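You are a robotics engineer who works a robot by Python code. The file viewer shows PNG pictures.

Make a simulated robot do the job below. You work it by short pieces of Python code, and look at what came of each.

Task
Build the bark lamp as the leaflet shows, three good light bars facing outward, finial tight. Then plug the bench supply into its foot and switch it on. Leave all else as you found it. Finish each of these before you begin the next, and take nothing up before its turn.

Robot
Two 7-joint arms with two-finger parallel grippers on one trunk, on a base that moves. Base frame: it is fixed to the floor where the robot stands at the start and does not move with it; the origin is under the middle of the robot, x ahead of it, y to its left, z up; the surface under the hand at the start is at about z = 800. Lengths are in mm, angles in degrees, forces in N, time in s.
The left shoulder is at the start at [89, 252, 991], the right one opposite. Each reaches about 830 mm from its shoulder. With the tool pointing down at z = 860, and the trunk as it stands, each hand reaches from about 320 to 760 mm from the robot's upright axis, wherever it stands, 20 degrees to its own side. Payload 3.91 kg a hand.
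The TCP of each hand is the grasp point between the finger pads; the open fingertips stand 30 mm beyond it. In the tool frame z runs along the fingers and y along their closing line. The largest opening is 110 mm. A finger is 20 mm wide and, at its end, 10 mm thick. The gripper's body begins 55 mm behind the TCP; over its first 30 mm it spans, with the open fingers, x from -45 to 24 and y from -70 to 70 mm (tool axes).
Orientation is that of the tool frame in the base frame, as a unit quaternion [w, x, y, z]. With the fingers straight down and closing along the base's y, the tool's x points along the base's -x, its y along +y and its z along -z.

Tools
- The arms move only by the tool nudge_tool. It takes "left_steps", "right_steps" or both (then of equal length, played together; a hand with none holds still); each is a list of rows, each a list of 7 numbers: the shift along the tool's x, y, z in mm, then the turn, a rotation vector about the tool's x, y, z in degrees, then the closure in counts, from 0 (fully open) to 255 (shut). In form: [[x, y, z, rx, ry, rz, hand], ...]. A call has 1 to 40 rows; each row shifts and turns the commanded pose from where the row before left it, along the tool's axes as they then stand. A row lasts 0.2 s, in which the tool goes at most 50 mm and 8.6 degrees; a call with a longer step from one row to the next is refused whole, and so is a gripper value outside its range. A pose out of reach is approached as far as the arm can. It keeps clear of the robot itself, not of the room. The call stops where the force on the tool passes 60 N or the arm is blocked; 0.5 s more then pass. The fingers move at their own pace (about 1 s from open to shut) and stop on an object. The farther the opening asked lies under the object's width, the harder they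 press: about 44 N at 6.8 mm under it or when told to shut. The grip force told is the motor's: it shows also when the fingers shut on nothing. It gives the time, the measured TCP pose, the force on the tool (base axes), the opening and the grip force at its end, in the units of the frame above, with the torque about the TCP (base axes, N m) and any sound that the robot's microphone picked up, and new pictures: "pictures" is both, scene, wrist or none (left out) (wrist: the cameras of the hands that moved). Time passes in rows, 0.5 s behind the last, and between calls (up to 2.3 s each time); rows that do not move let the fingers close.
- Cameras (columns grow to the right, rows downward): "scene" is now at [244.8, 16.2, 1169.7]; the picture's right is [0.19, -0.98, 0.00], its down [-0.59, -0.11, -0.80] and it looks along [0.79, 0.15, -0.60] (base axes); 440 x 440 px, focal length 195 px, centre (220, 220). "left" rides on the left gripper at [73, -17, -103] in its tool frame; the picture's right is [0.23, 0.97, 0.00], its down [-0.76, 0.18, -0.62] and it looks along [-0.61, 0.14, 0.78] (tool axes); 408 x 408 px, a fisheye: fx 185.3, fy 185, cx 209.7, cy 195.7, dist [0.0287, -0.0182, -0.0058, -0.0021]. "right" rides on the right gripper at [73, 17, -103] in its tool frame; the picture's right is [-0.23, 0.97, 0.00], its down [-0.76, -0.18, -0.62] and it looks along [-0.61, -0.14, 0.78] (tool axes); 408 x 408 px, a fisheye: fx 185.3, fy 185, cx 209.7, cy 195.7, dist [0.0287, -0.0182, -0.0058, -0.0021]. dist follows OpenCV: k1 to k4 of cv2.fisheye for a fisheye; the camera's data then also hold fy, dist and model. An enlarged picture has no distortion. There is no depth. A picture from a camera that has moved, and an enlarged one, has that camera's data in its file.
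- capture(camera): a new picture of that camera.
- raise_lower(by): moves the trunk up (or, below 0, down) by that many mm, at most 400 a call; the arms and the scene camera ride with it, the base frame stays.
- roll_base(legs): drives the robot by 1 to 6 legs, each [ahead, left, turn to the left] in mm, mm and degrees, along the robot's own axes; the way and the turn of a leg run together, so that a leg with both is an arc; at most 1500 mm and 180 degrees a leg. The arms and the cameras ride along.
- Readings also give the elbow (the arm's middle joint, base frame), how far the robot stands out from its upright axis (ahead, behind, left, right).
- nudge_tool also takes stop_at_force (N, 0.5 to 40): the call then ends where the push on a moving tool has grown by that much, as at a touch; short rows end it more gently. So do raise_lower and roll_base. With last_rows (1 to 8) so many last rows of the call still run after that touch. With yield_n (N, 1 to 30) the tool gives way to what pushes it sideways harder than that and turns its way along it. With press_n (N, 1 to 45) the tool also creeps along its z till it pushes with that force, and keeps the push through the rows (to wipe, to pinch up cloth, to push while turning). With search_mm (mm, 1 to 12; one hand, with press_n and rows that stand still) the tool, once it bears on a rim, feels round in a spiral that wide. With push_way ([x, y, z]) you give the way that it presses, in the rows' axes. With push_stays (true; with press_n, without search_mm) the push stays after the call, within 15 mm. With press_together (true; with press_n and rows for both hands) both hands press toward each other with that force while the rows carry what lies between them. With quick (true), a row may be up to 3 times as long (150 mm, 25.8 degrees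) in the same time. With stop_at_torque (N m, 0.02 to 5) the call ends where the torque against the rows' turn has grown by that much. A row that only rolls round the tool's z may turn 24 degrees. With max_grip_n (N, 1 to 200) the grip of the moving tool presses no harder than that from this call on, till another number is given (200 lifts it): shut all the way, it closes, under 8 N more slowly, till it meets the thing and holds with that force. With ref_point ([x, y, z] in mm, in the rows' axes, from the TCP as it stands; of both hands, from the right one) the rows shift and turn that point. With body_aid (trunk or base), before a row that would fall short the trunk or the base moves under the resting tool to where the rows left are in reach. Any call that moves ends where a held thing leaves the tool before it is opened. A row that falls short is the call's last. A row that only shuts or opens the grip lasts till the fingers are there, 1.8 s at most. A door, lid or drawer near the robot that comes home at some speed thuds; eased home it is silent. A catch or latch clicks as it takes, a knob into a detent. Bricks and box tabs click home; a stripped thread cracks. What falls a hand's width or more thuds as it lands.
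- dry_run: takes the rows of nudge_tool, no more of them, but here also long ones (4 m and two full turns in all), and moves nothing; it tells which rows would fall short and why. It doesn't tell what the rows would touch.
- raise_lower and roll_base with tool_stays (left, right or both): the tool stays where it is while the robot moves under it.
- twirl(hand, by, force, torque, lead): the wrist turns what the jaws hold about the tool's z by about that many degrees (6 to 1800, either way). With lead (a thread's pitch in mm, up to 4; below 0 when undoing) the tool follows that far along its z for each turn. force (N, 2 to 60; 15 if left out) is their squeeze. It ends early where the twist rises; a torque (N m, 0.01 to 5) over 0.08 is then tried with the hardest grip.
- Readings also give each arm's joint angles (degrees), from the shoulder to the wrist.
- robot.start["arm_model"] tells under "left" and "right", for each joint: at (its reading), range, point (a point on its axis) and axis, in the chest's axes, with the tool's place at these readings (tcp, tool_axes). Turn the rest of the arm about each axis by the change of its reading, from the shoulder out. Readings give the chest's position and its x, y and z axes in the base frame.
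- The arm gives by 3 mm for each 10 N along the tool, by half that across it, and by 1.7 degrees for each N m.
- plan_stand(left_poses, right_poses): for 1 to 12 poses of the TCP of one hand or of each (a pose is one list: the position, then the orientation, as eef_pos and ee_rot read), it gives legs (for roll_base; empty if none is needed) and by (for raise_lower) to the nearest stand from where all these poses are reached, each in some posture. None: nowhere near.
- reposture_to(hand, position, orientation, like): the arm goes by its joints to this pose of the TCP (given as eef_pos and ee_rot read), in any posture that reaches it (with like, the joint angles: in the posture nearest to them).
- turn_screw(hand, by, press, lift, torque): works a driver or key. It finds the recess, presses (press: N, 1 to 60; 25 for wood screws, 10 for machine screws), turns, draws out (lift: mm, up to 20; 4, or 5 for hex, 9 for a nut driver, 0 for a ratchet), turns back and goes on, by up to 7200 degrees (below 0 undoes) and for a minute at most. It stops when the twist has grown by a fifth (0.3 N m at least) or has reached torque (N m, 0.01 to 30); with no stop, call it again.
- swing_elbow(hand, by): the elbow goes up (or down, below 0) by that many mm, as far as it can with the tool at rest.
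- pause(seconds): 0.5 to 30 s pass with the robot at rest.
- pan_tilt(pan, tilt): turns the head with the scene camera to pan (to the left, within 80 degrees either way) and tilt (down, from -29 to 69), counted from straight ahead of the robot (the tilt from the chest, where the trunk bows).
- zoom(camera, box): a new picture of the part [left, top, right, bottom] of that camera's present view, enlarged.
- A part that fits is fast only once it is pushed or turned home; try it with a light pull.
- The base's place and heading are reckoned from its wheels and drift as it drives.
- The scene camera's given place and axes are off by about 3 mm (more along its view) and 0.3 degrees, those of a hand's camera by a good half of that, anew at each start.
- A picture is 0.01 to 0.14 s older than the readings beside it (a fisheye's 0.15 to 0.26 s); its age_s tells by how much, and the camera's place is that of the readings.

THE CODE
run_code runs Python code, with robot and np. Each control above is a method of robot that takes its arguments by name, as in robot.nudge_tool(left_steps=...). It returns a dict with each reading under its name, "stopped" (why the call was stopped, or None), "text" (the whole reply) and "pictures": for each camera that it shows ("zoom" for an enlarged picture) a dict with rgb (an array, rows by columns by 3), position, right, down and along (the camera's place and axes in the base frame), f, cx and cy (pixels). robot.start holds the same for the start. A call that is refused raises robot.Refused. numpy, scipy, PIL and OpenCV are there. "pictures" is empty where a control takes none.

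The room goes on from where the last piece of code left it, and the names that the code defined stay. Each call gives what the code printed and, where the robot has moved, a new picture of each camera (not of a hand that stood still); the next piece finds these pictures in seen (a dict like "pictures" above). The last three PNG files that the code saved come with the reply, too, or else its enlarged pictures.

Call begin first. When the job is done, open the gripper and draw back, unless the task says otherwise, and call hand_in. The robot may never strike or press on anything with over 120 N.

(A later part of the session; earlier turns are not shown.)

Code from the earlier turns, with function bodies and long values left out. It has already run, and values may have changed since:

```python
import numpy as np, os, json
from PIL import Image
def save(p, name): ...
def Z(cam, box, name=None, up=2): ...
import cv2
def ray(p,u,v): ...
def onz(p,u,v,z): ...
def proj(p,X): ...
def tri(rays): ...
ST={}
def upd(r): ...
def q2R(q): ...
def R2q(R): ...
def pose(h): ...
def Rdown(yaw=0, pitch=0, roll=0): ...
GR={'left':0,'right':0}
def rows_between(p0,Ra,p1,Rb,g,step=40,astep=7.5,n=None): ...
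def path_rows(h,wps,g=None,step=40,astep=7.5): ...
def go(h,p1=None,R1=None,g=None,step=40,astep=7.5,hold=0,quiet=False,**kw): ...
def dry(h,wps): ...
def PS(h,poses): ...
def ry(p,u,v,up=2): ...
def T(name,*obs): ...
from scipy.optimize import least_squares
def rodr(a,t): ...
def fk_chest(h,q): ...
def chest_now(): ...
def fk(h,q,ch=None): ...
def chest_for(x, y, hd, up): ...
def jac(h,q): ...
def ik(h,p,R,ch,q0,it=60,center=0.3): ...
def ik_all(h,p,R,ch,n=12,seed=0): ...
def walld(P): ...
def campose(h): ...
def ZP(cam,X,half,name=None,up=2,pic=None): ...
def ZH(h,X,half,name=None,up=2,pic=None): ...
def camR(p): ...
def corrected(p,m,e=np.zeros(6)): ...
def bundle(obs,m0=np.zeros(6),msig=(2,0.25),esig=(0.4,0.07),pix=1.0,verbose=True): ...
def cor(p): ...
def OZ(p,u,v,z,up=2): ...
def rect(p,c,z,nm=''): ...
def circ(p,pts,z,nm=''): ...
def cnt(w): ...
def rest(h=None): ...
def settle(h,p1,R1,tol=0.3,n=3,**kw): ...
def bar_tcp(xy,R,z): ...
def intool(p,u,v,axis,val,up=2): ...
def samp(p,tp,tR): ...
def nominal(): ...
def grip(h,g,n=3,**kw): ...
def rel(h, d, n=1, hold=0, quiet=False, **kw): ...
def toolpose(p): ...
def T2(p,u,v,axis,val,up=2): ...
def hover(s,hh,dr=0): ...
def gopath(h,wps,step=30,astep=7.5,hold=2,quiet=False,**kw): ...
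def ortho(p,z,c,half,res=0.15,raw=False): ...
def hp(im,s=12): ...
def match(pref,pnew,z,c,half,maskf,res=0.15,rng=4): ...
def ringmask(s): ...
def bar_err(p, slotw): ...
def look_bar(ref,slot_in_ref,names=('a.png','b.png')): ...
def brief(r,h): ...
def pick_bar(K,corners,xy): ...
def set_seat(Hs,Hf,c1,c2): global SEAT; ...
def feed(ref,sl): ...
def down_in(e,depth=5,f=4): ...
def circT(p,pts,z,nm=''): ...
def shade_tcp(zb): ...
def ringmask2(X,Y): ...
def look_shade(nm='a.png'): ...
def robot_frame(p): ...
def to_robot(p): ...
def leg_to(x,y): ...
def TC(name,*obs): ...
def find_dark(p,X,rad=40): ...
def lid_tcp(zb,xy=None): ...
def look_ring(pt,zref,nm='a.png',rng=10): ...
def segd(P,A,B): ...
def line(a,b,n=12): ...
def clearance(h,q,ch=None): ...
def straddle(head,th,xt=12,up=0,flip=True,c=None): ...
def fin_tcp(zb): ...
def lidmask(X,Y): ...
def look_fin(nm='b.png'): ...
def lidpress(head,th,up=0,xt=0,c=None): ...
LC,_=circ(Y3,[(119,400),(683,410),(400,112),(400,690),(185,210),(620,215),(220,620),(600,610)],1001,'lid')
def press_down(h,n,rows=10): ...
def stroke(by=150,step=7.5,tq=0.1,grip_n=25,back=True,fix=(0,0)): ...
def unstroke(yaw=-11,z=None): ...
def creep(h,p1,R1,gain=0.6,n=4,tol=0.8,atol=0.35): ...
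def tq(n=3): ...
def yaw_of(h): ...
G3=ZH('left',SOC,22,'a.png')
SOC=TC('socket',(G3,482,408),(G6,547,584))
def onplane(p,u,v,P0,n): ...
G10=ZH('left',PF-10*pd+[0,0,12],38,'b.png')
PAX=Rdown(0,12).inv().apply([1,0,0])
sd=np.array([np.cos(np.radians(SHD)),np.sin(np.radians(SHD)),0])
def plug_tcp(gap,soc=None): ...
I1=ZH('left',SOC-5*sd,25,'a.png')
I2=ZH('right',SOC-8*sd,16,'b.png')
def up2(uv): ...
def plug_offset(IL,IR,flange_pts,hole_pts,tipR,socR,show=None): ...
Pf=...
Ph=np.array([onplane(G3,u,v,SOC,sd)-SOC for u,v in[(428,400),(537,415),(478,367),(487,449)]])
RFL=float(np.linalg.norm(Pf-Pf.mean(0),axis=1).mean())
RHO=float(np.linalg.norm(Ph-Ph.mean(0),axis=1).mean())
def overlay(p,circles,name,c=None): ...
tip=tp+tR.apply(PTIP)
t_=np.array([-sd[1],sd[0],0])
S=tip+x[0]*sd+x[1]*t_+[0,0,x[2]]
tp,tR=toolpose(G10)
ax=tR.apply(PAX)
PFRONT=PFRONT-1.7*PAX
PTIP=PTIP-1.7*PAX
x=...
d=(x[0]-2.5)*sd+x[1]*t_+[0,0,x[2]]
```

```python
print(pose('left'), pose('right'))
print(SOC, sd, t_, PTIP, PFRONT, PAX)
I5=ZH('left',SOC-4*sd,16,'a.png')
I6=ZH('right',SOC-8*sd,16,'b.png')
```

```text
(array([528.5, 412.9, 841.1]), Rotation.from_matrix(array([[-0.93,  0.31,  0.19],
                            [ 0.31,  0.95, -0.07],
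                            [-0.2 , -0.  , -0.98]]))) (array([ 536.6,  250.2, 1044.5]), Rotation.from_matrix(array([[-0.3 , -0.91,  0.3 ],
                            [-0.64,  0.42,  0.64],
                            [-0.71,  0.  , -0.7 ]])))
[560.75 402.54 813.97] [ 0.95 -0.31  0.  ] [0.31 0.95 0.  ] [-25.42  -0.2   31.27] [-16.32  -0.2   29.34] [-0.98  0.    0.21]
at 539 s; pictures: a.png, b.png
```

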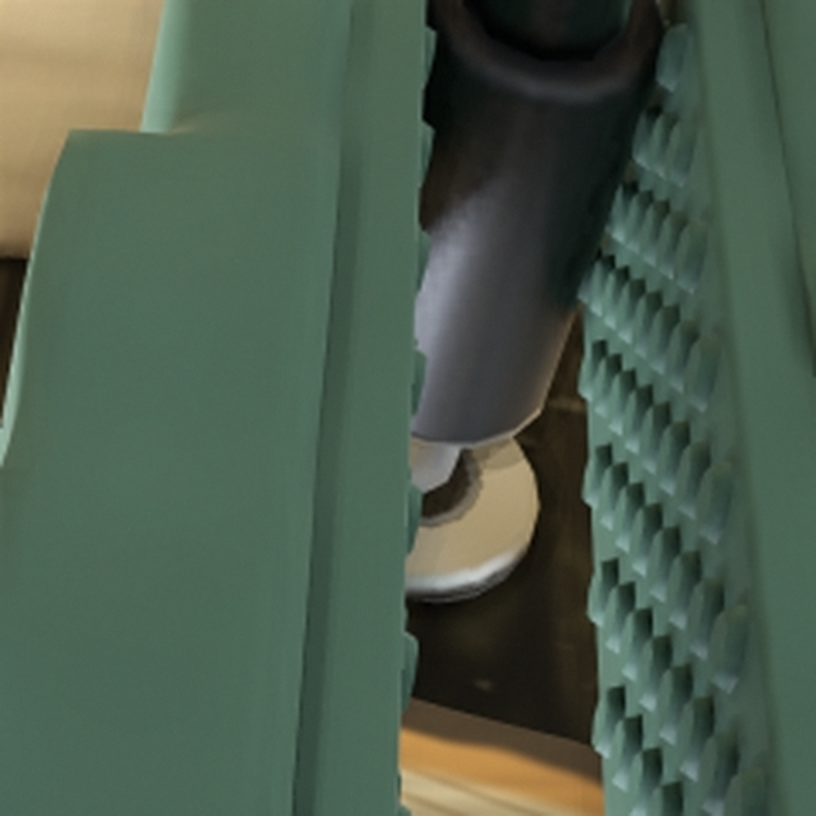

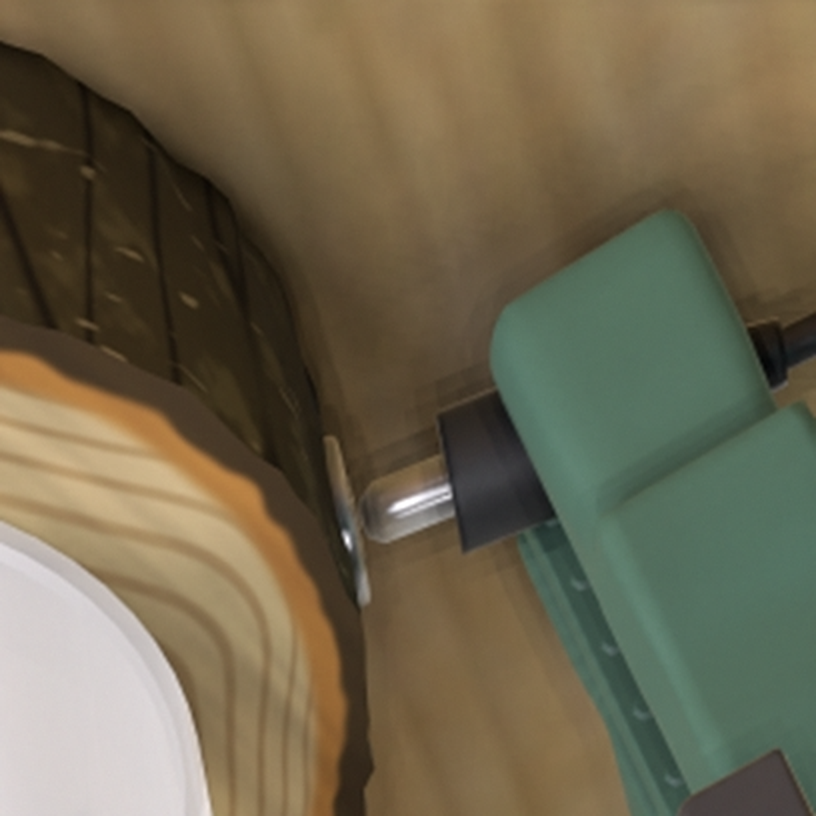

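```python
r=rel('left',sd*4.0+t_*0.3,n=4,hold=2,stop_at_force=2.0)
I5=ZH('left',SOC-4*sd,16,'a.png')
I6=ZH('right',SOC-8*sd,16,'b.png')
```

```text
left t 540.7 pos [529.5 412.6 841. ] z [0.192, -0.061, -0.98] yaw -18.2 F [-0.3, -0.3, 0.8] T [-0.05, -0.01, 0.02] w 10.6 g 44.1 elb [342.5, 621.3, 1215.1] | stopped: stopped in row 4 (left hand): the force on the tool changed by as much as was asked; the commanded pose now lies on the row's line, as far along as the tool got
at 541 s; pictures: scene, a.png, b.png
```

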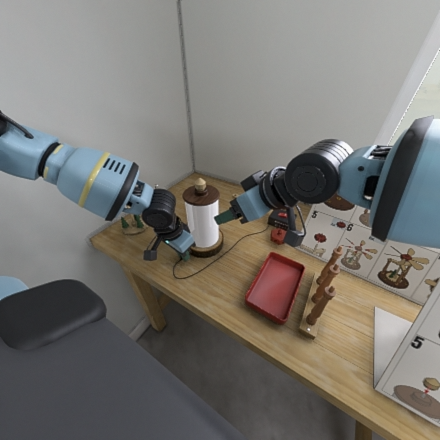

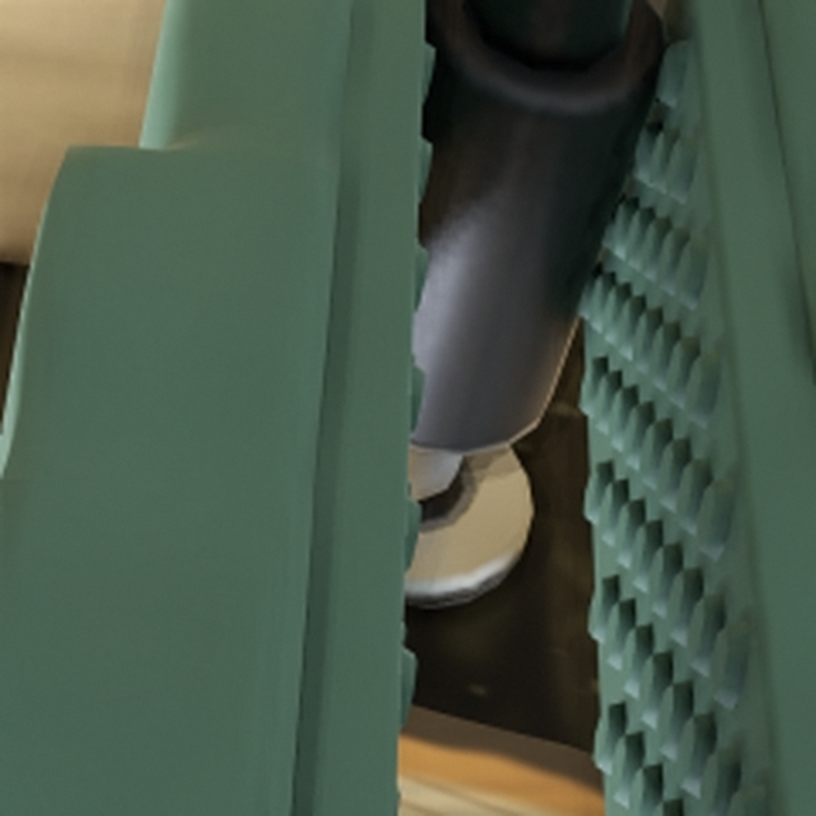

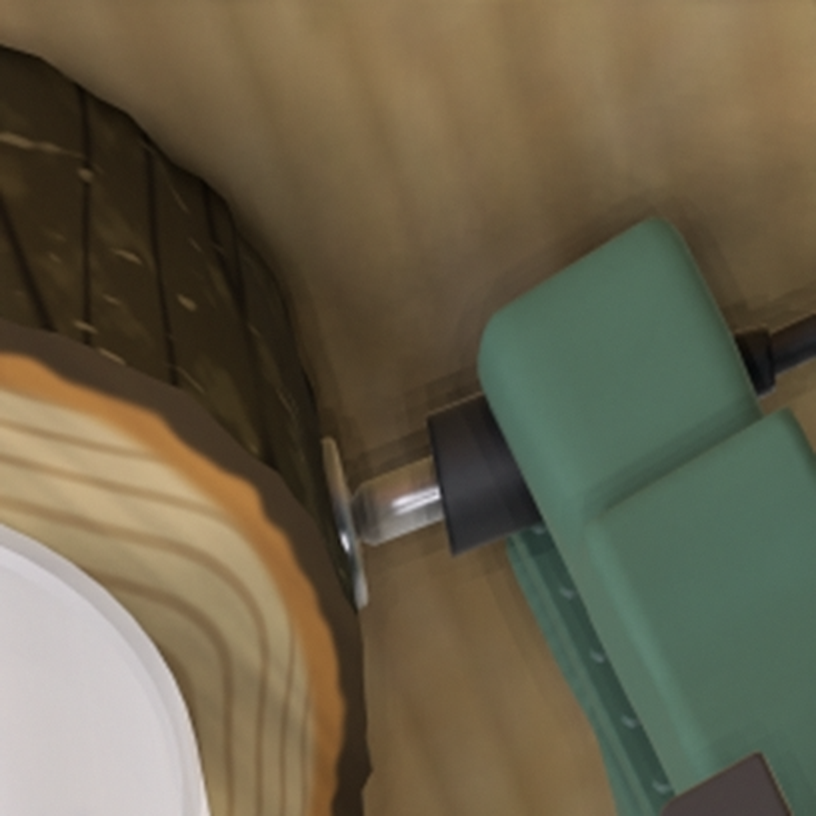

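```python
r=rel('left',sd*3.0,n=3,hold=3,stop_at_force=3.0)
I5=ZH('left',SOC-4*sd,16,'a.png')
I6=ZH('right',SOC-8*sd,16,'b.png')
```

```text
left t 542.1 pos [532.7 411.4 840.6] z [0.191, -0.065, -0.979] yaw -18.1 F [-0.6, 1.0, 0.2] T [-0.02, -0.02, 0.02] w 10.6 g 43.7 elb [345.3, 620.7, 1211.6] | stopped: stopped in row 5 (left hand): the force on the tool changed by as much as was asked; the commanded pose now lies on the row's line, as far along as the tool got
   > left_mean force: [-1.45, 1.98, -2.09]
   > right_mean force: [-0.27, -0.39, -0.03]
at 542 s; pictures: scene, a.png, b.png
```

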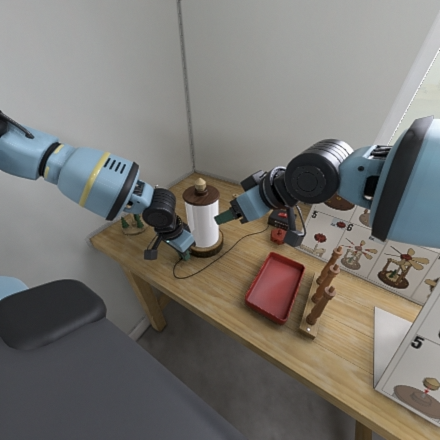

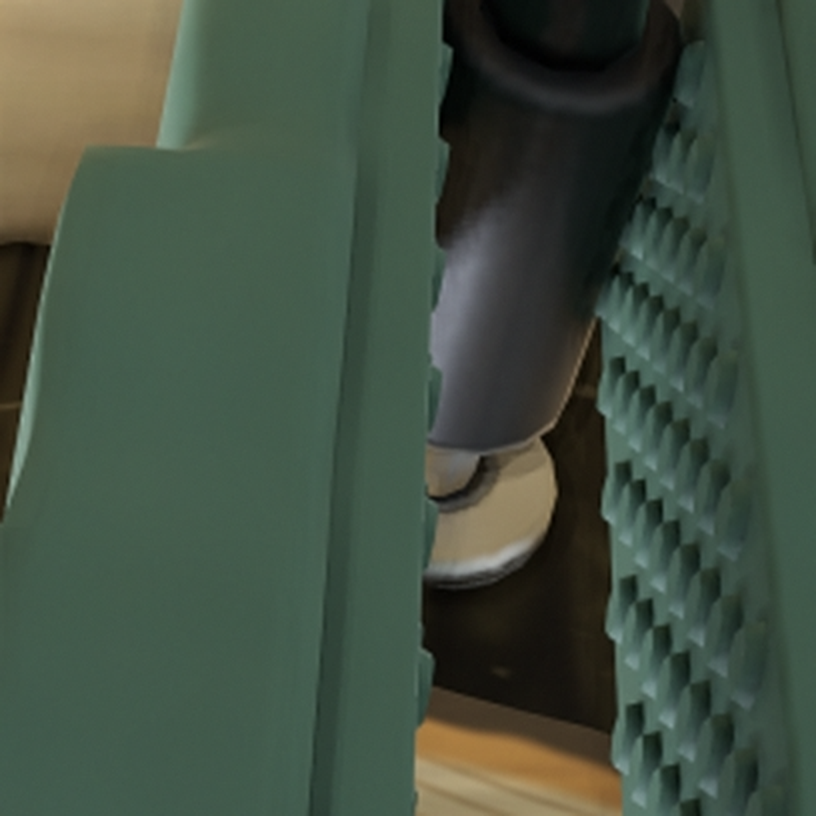

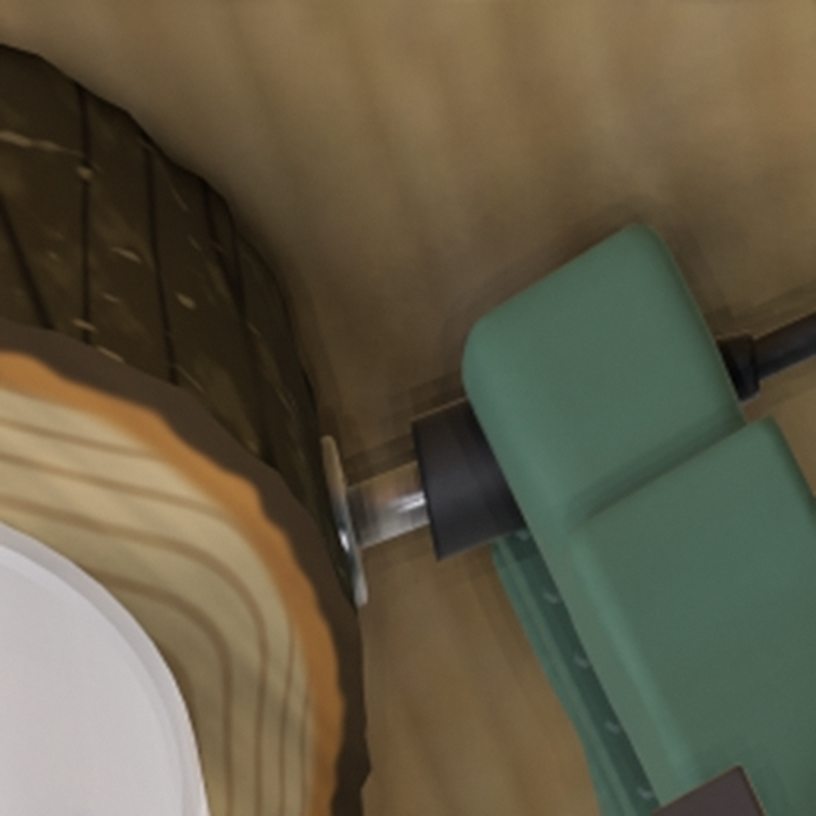

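```python
print(LC)
for head,th in [(55,72),(60,72),(65,72),(65,65)]:
    p,R=lidpress(head,th,0,10)
    pu,_=lidpress(head,th,25,10)
    print(head,th,p, 'cam',p+R.apply([73,17,-103]),'body',p+R.apply([0,0,-55]))
    try: dry('right',[(pu,R),(p,R)])
    except Exception as e: print(e)
pl,Rl=pose('left'); print('left cam',pl+Rl.apply([73,-17,-103]),'left wrist',pl+Rl.apply([0,0,-250]))
print(ST['left_joint angles'] if 'left_joint angles' in ST else [k for k in ST])
Z('scene',[120,130,330,340],'c.png')
```

```text
[623.19 379.7 ]
55 72 [ 602.87  350.67 1023.38] cam [519.81 261.7  985.78] body [ 572.86  307.82 1040.38]
every row is in reach
60 72 [ 605.47  349.01 1023.38] cam [530.49 253.14 985.78] body [ 579.32  303.71 1040.38]
every row is in reach
65 72 [ 608.22  347.58 1023.38] cam [541.88 245.54 985.78] body [ 586.11  300.18 1040.38]
every row is in reach
65 65 [ 609.26  349.83 1026.34] cam [ 541.37  244.45 1003.71] body [ 588.2   304.65 1049.59]
every row is in reach
left cam [439.74 424.04 926.78] left wrist [ 484.88  427.56 1085.45]
[-25.3, 125.3, 26.3, 116.7, 84.6, -44.1, 48.5]
at 542 s; pictures: scene, c.png
```

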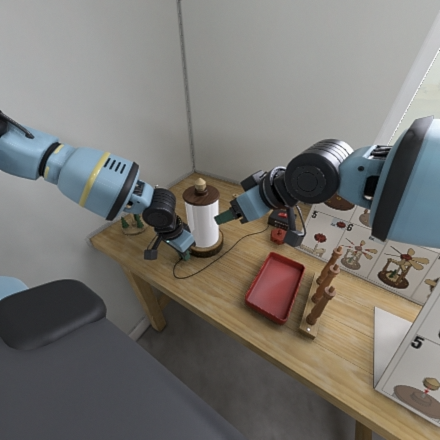

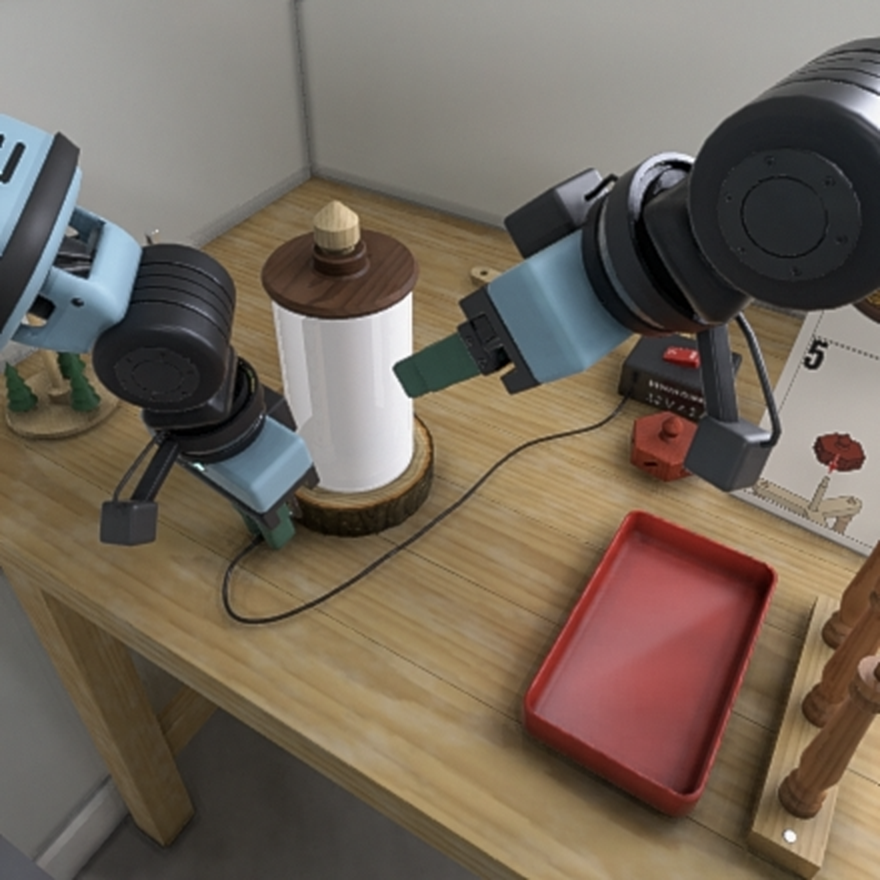

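```python
LCn=np.array([622.5,380.6])
GR['right']=cnt(62)
p,R=lidpress(65,72,25,10,LCn)
d=np.array([np.cos(np.radians(65)),np.sin(np.radians(65)),0])
r=gopath('right',[(p-d*70+[0,0,10],R),(p,R)],step=20,hold=2)
Z('scene',[140,140,280,280],'c.png')
ZH('right',np.r_[LCn,1010],80,'b.png')
```

```text
right t 544.4 pos [ 607.6  348.  1046.5] z [0.405, 0.86, -0.309] yaw 64.8 F [0.4, 0.0, 0.0] T [-0.04, -0.02, 0.01] w 62.0 g 0.0 elb [356.3, -73.4, 1116.1] | stopped: None
   > left_mean force: [-0.34, 0.17, 0.11]
   > right_mean force: [0.3, 0.16, -0.29]
at 544 s; pictures: scene, right, c.png, b.png
```

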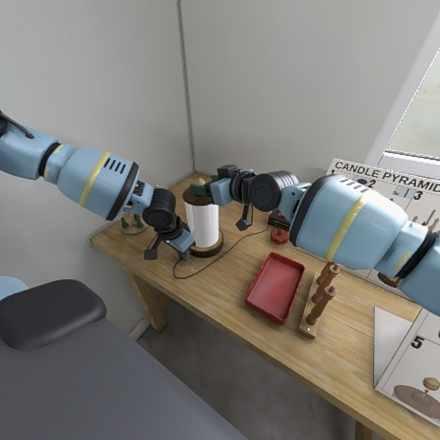

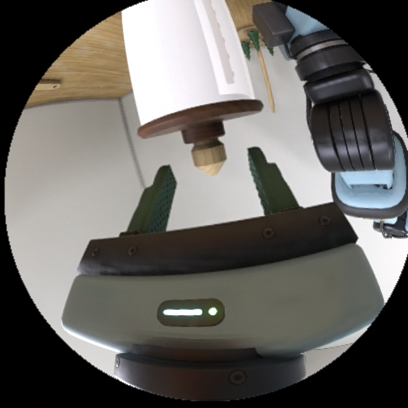

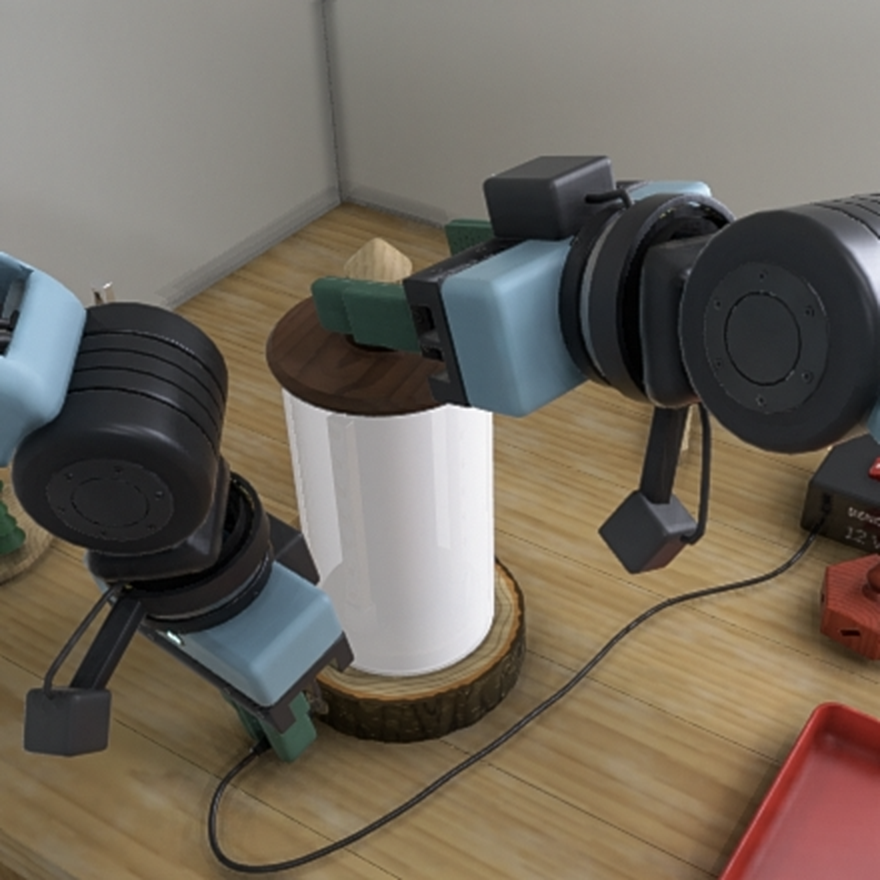

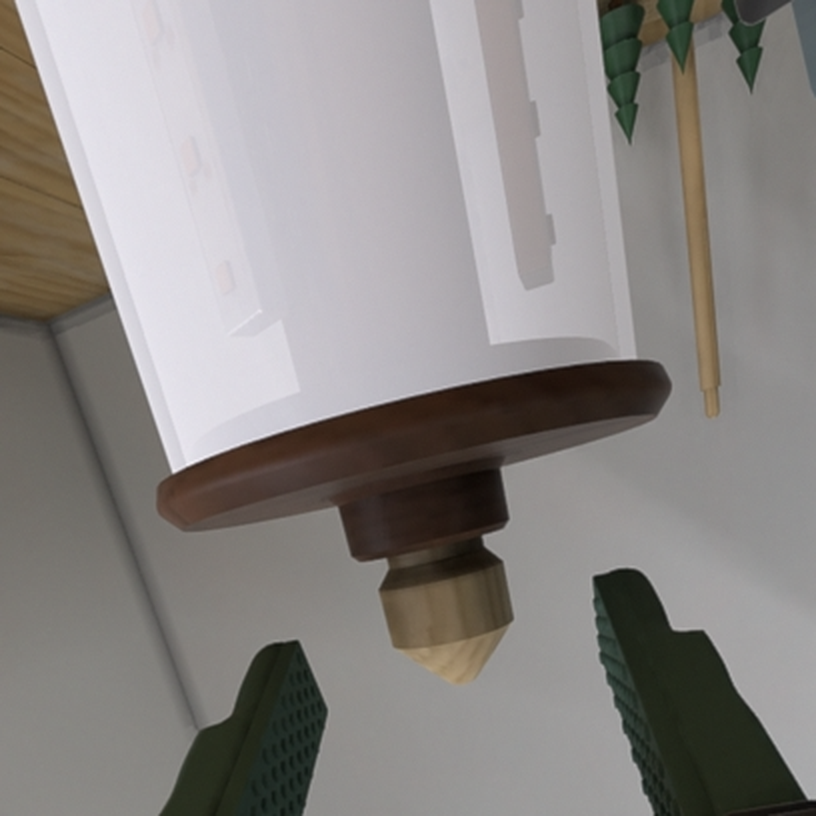

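```python
r=rel('right',[0,0,-15],n=2)
r=rel('right',[0,0,-14],n=7,stop_at_force=3)
if r['stopped']:
    r=press_down('right',30)
    print(r['left_wrist_force'])
Z('scene',[140,140,280,280],'c.png')
ZH('right',np.r_[LCn,1010],80,'b.png')
I5=ZH('left',SOC-4*sd,16,'a.png')
```

```text
right t 545.2 pos [ 608.1  347.6 1032.7] z [0.405, 0.86, -0.309] yaw 64.8 F [-0.6, -0.2, -0.6] T [0.01, 0.05, -0.03] w 62.0 g 0.1 elb [356.1, -67.6, 1105.9] | stopped: None
right t 547.4 pos [ 608.4  349.3 1021.4] z [0.405, 0.86, -0.309] yaw 64.8 F [0.1, 0.2, 0.8] T [-0.03, -0.02, -0.04] w 62.0 g 0.0 elb [356.4, -69.6, 1098.6] | stopped: stopped in row 7 (right hand): the force on the tool changed by as much as was asked; the commanded pose now lies on the row's line, as far along as the tool got
right t 549.6 pos [ 607.4  349.4 1020. ] z [0.412, 0.872, -0.266] yaw 64.7 F [1.2, -0.7, 30.7] T [0.72, -0.29, -0.02] w 62.0 g 0.0 elb [355.2, -66.9, 1087.5] | stopped: None
   > left_mean force: [0.86, 1.92, -1.51]
   > right_mean force: [0.49, -0.28, 24.54]
   > right_still pressing with: 30
[1.5, 3.6, -2.0]
at 550 s; pictures: scene, right, c.png, b.png, a.png
```

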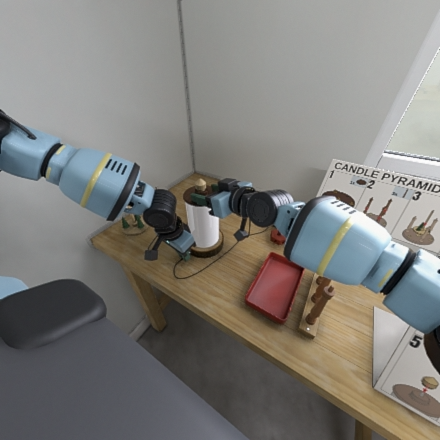

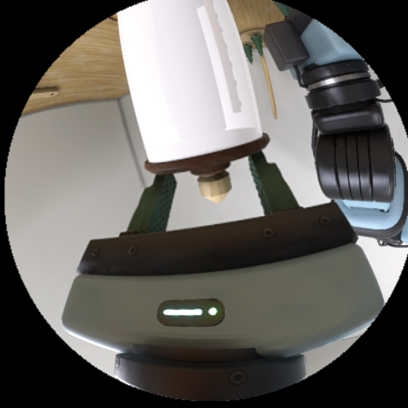

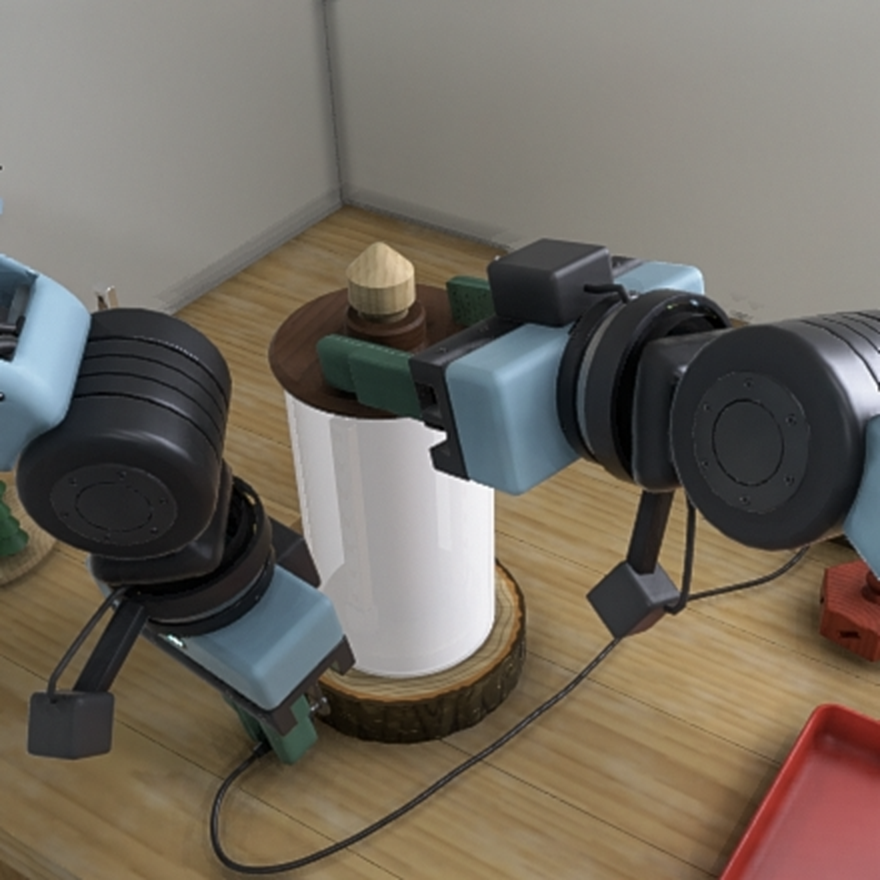

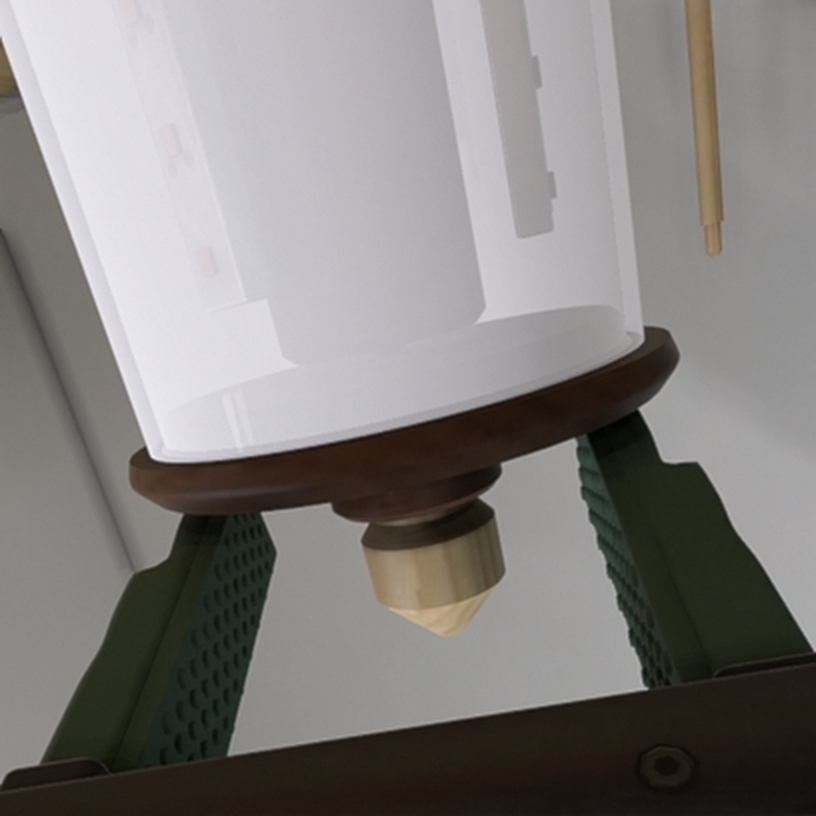

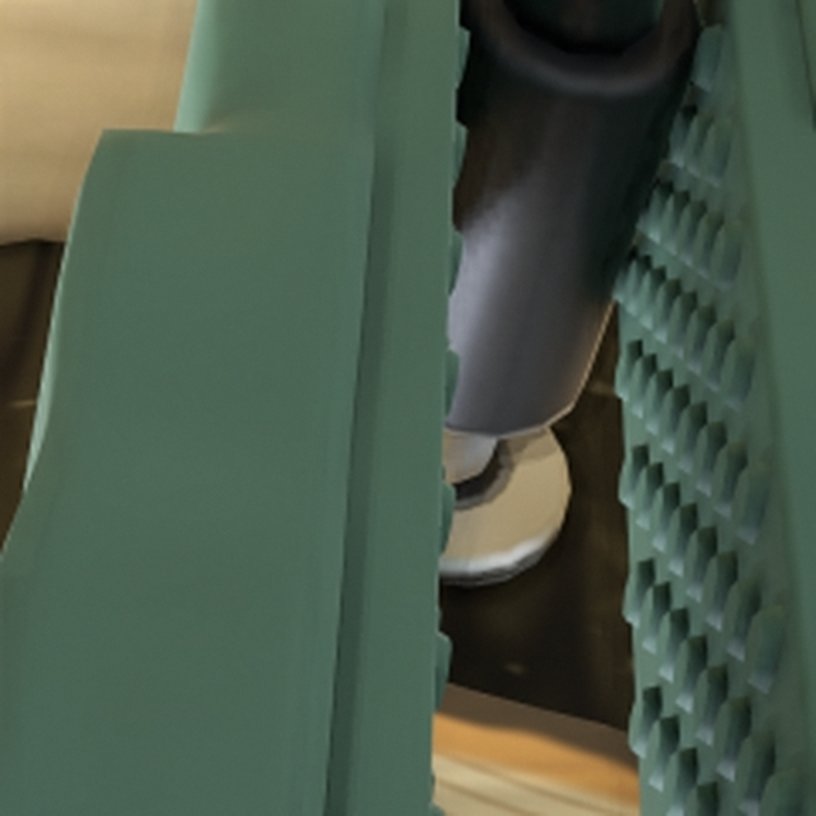

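```python
p0,_=pose('left')
r=rel('left',sd*9.5+t_*0.8+np.array([0,0,-0.6]),n=10,hold=3,stop_at_force=14)
p1,_=pose('left'); print('along',(p1-p0)@sd,'left',(p1-p0)@t_,'dz',(p1-p0)[2]); print(r['right_wrist_force'])
ZP('scene',SOC,18,'c.png')
I5=ZH('left',SOC-4*sd,16,'a.png')
```

```text
left t 552.4 pos [535.4 411.1 842.3] z [0.183, -0.057, -0.982] yaw -17.9 F [-7.5, 5.8, 0.5] T [0.12, 0.15, 0.07] w 10.6 g 43.5 elb [351.9, 615.2, 1214.4] | stopped: None
   > left_mean force: [-7.79, 5.45, 0.41]
   > right_mean force: [0.41, -0.36, 28.16]
   > right_still pressing with: 30
along 5.537427280681225 left 0.4323182984410527 dz -1.0
[-0.1, -0.7, 27.7]
at 552 s; pictures: scene, left, c.png, a.png
```

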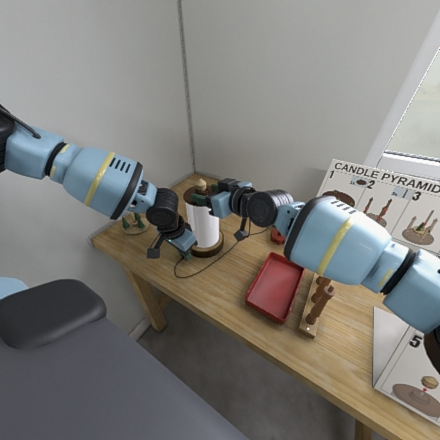

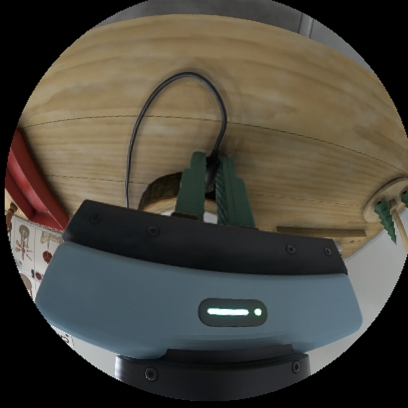

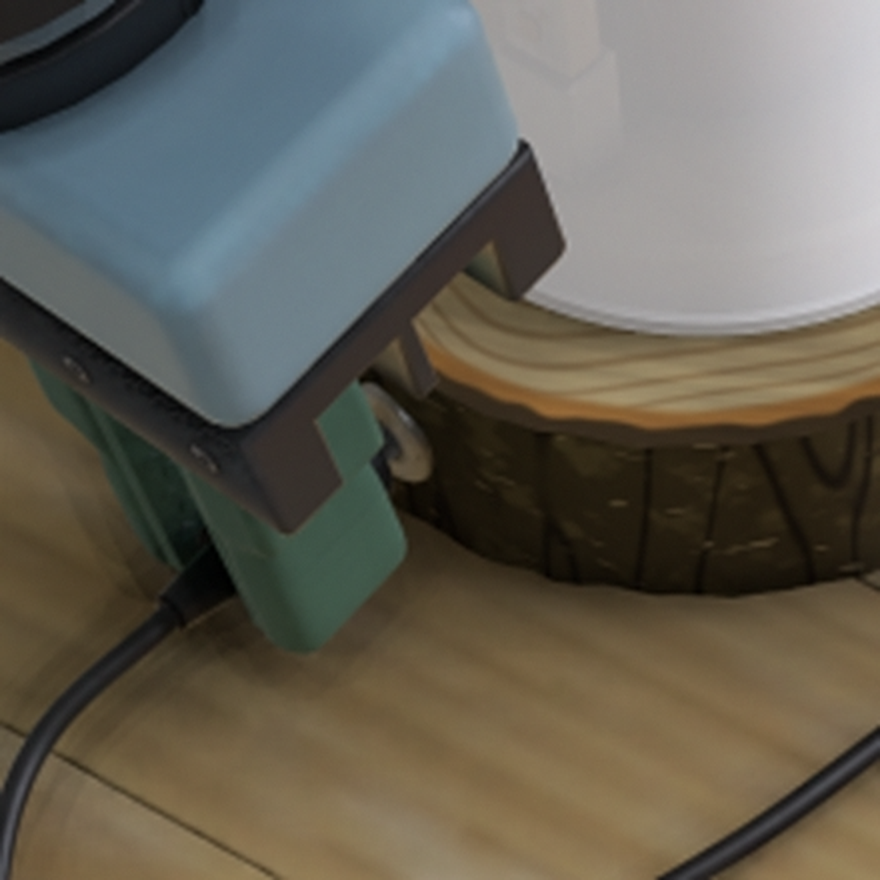

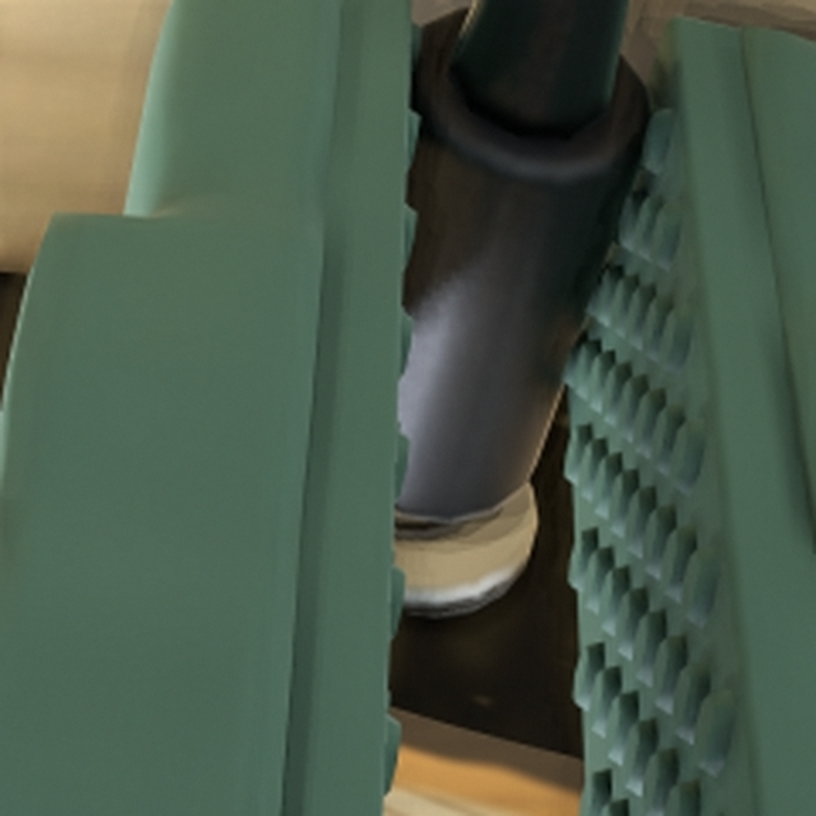

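```python
p0,_=pose('left')
r=rel('left',sd*6+t_*0.4,n=6,hold=3,stop_at_force=10)
p1,_=pose('left'); print('along',(p1-p0)@sd,'left',(p1-p0)@t_,'dz',(p1-p0)[2]); print(r['right_wrist_force'])
ZP('scene',SOC,18,'c.png')
I5=ZH('left',SOC-4*sd,16,'a.png')
```

```text
left t 554.4 pos [539.3 409.9 841.6] z [0.176, -0.062, -0.982] yaw -18.1 F [-12.5, 1.8, -1.1] T [0.06, 0.3, -0.06] w 10.6 g 43.8 elb [350.0, 613.0, 1217.3] | stopped: None
   > left_mean force: [-11.93, 2.5, -0.46]
   > right_mean force: [0.79, 0.32, 29.23]
   > right_still pressing with: 30
   > heard: snap
along 4.079940806801028 left 0.06389845850806034 dz -0.6999999999999318
[0.7, 0.4, 29.8]
at 554 s; pictures: scene, left, c.png, a.png
```

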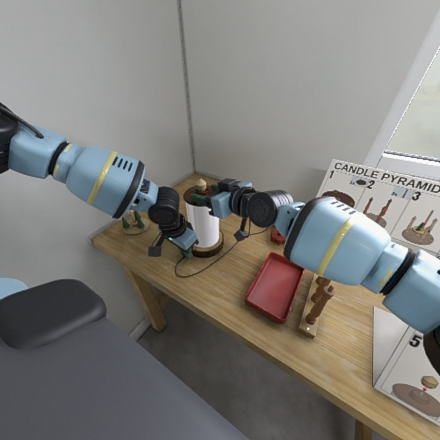

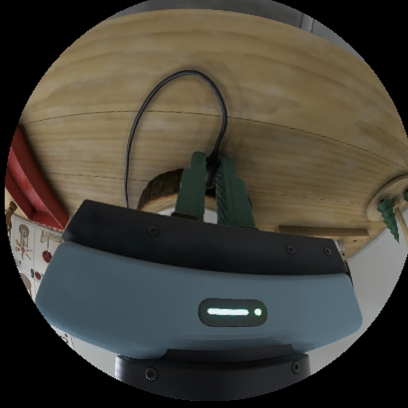

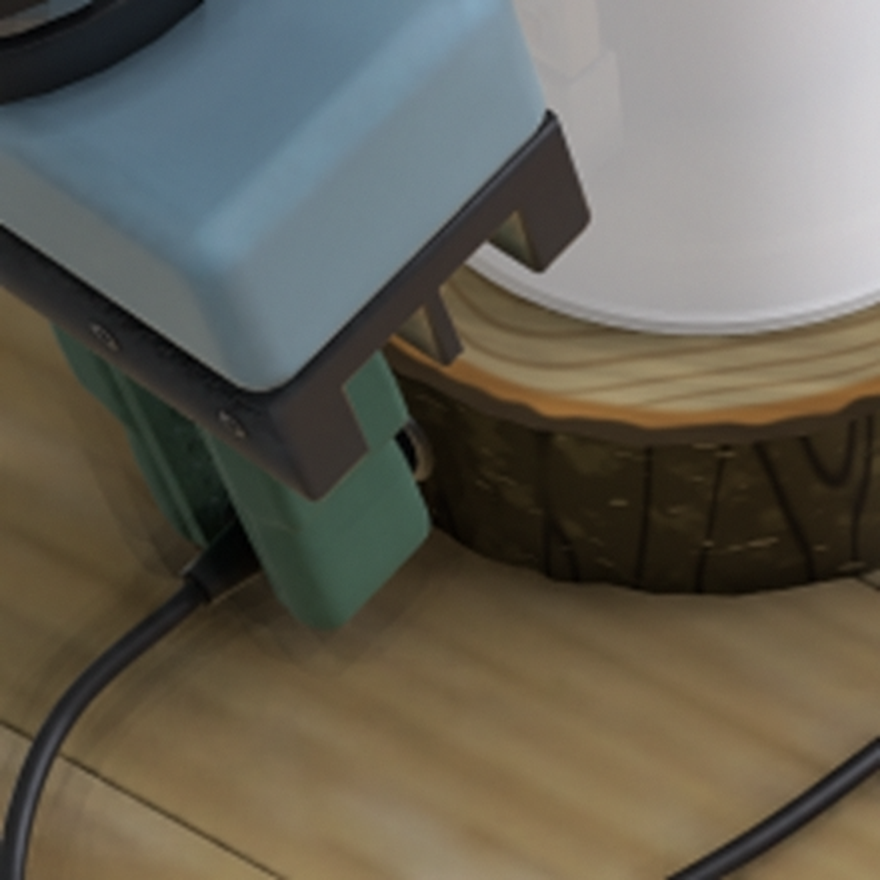

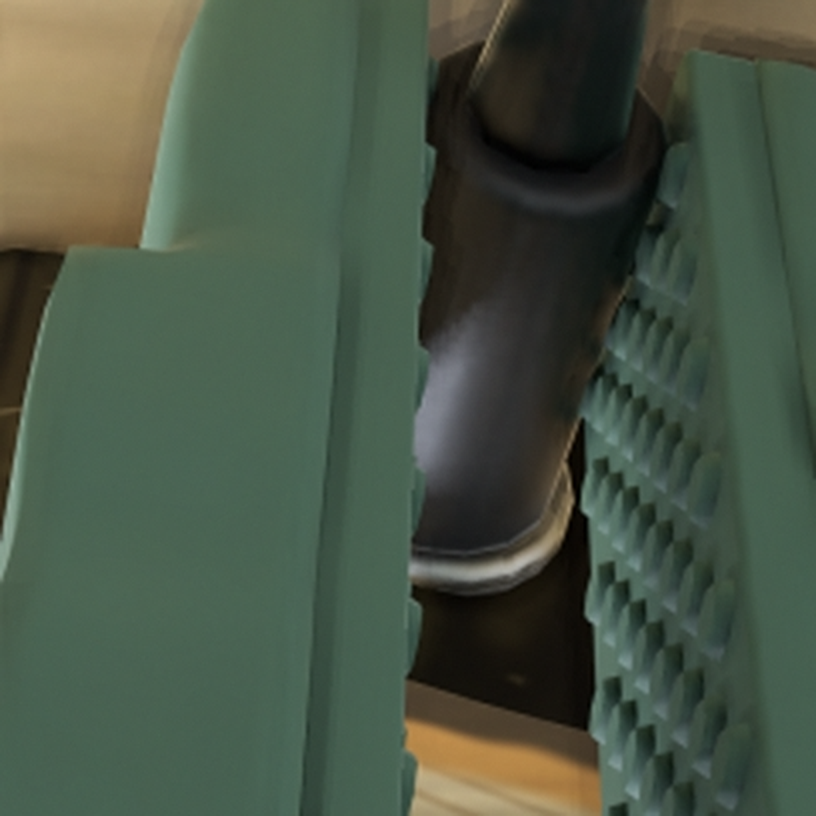

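```python
p0,_=pose('left')
r=rel('left',-sd*2.6,n=3,hold=3)
p1,_=pose('left'); print('along',(p1-p0)@sd)
I5=ZH('left',SOC-4*sd,16,'a.png')
```

```text
left t 555.7 pos [539.1 409.8 841.4] z [0.182, -0.061, -0.981] yaw -18.0 F [-9.1, 2.2, -0.2] T [0.07, 0.19, -0.01] w 10.6 g 44.1 elb [353.0, 615.7, 1212.7] | stopped: None
   > left_mean force: [-8.05, 2.57, 0.41]
   > right_mean force: [0.25, 0.1, 29.82]
   > right_still pressing with: 30
along -0.15930960382148163
at 556 s; pictures: scene, a.png
```

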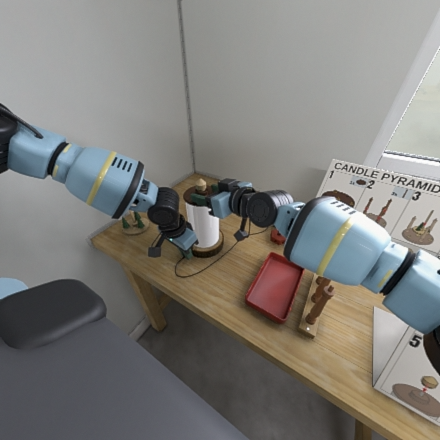

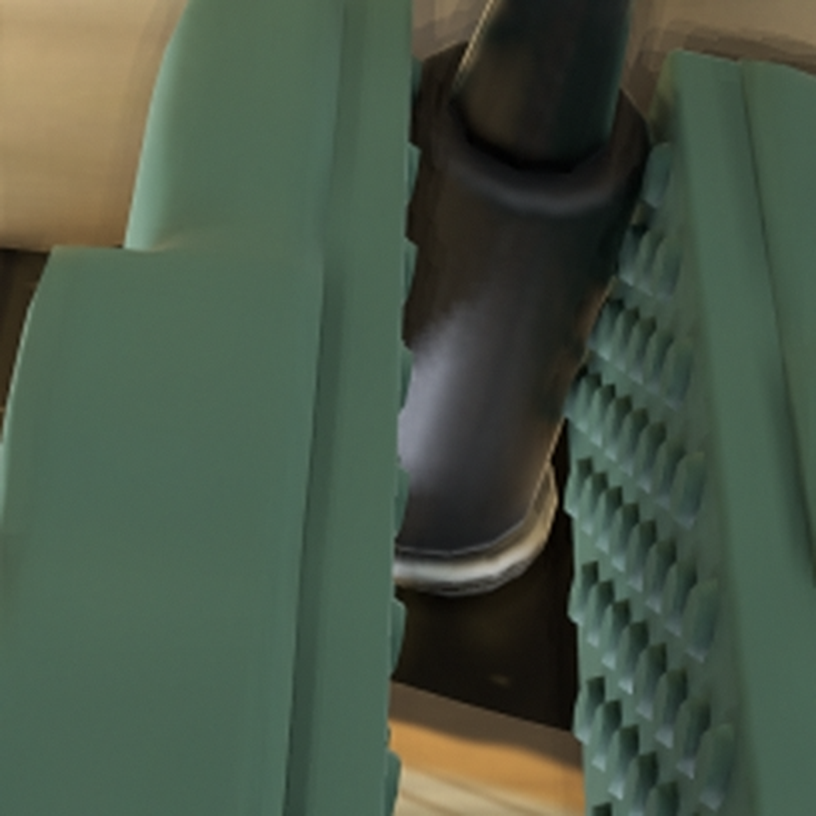

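```python
for i in range(4):
    F=np.array(r['left_mean force']); fa=-F@sd
    print('push',fa)
    if fa<0.3: break
    r=rel('left',-sd*min(3.0,max(0.8,fa/2.0)),n=3,hold=3)
I5=ZH('left',SOC-4*sd,16,'a.png')
```

```text
push 8.450178631719602
left t 557.0 pos [539.  409.9 841.2] z [0.189, -0.067, -0.98] yaw -18.3 F [-2.8, -1.0, -0.8] T [0.01, 0.12, -0.01] w 10.6 g 44.1 elb [355.1, 613.4, 1215.2] | stopped: None
   > left_mean force: [-2.72, -0.13, -2.18]
   > right_mean force: [-0.26, 0.33, 30.24]
   > right_still pressing with: 30
push 2.5467015150540746
left t 558.3 pos [538.9 410.  841.1] z [0.191, -0.067, -0.979] yaw -18.4 F [-0.7, -2.8, -2.8] T [-0.06, 0.05, -0.04] w 10.6 g 44.3 elb [350.6, 617.8, 1213.9] | stopped: None
   > left_mean force: [-0.56, -2.62, -1.99]
   > right_mean force: [-0.78, 0.46, 30.3]
   > right_still pressing with: 30
push -0.2770328761370762
at 558 s; pictures: scene, a.png
```

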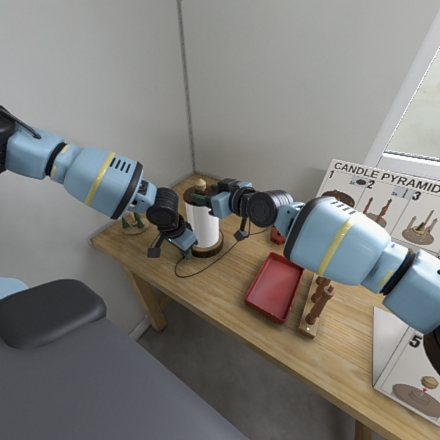

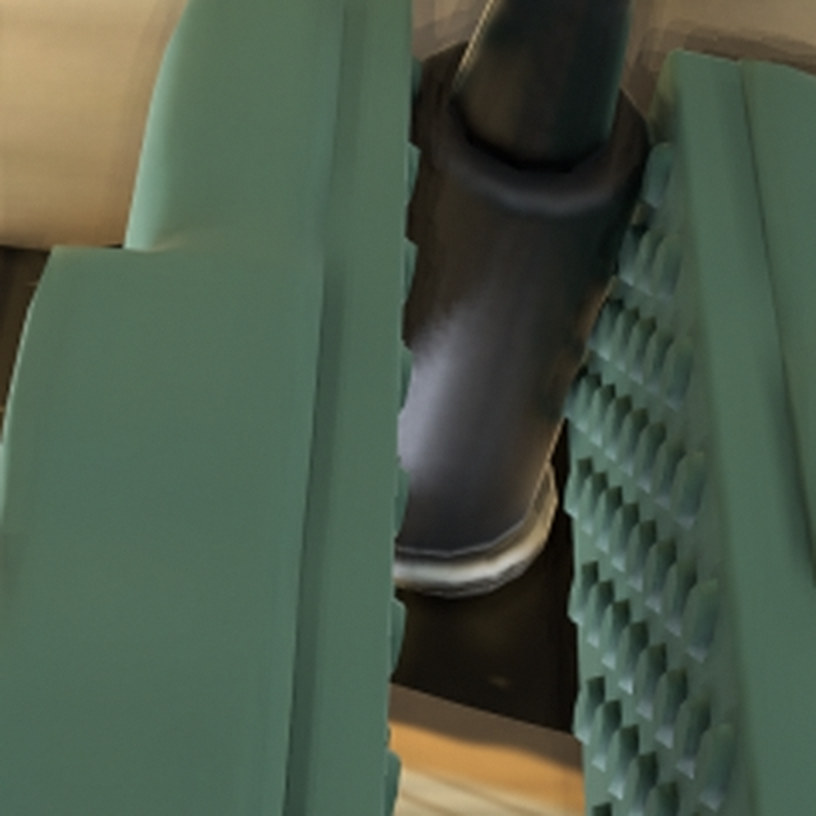

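```python
r=grip('left',cnt(26),n=4)
p,R=pose('left')
r=gopath('left',[(p+R.apply([0,0,-30])-sd*3,R),(p+R.apply([0,0,-70])-sd*25,R)],step=10,hold=2,stop_at_force=8)
I5=ZH('left',SOC-15*sd,30,'a.png')
ZP('scene',SOC,18,'c.png')
```

```text
left t 560.5 pos [539.5 412.2 841. ] z [0.193, -0.065, -0.979] yaw -18.2 F [0.5, 0.3, -0.4] T [-0.03, -0.01, 0.02] w 25.8 g 0.1 elb [352.6, 616.3, 1211.7] | stopped: None
   > left_mean force: [0.02, -0.82, -0.63]
   > right_mean force: [-0.09, 0.28, 30.44]
   > right_still pressing with: 30
left t 564.3 pos [503.3 424.7 909.1] z [0.193, -0.065, -0.979] yaw -18.2 F [-0.2, -0.3, -0.2] T [0.04, -0.01, -0.02] w 25.8 g 0.0 elb [294.5, 652.6, 1226.8] | stopped: None
   > left_mean force: [0.42, 0.03, 0.62]
   > right_mean force: [-0.42, 0.28, 30.14]
   > right_still pressing with: 30
at 564 s; pictures: scene, left, a.png, c.png
```

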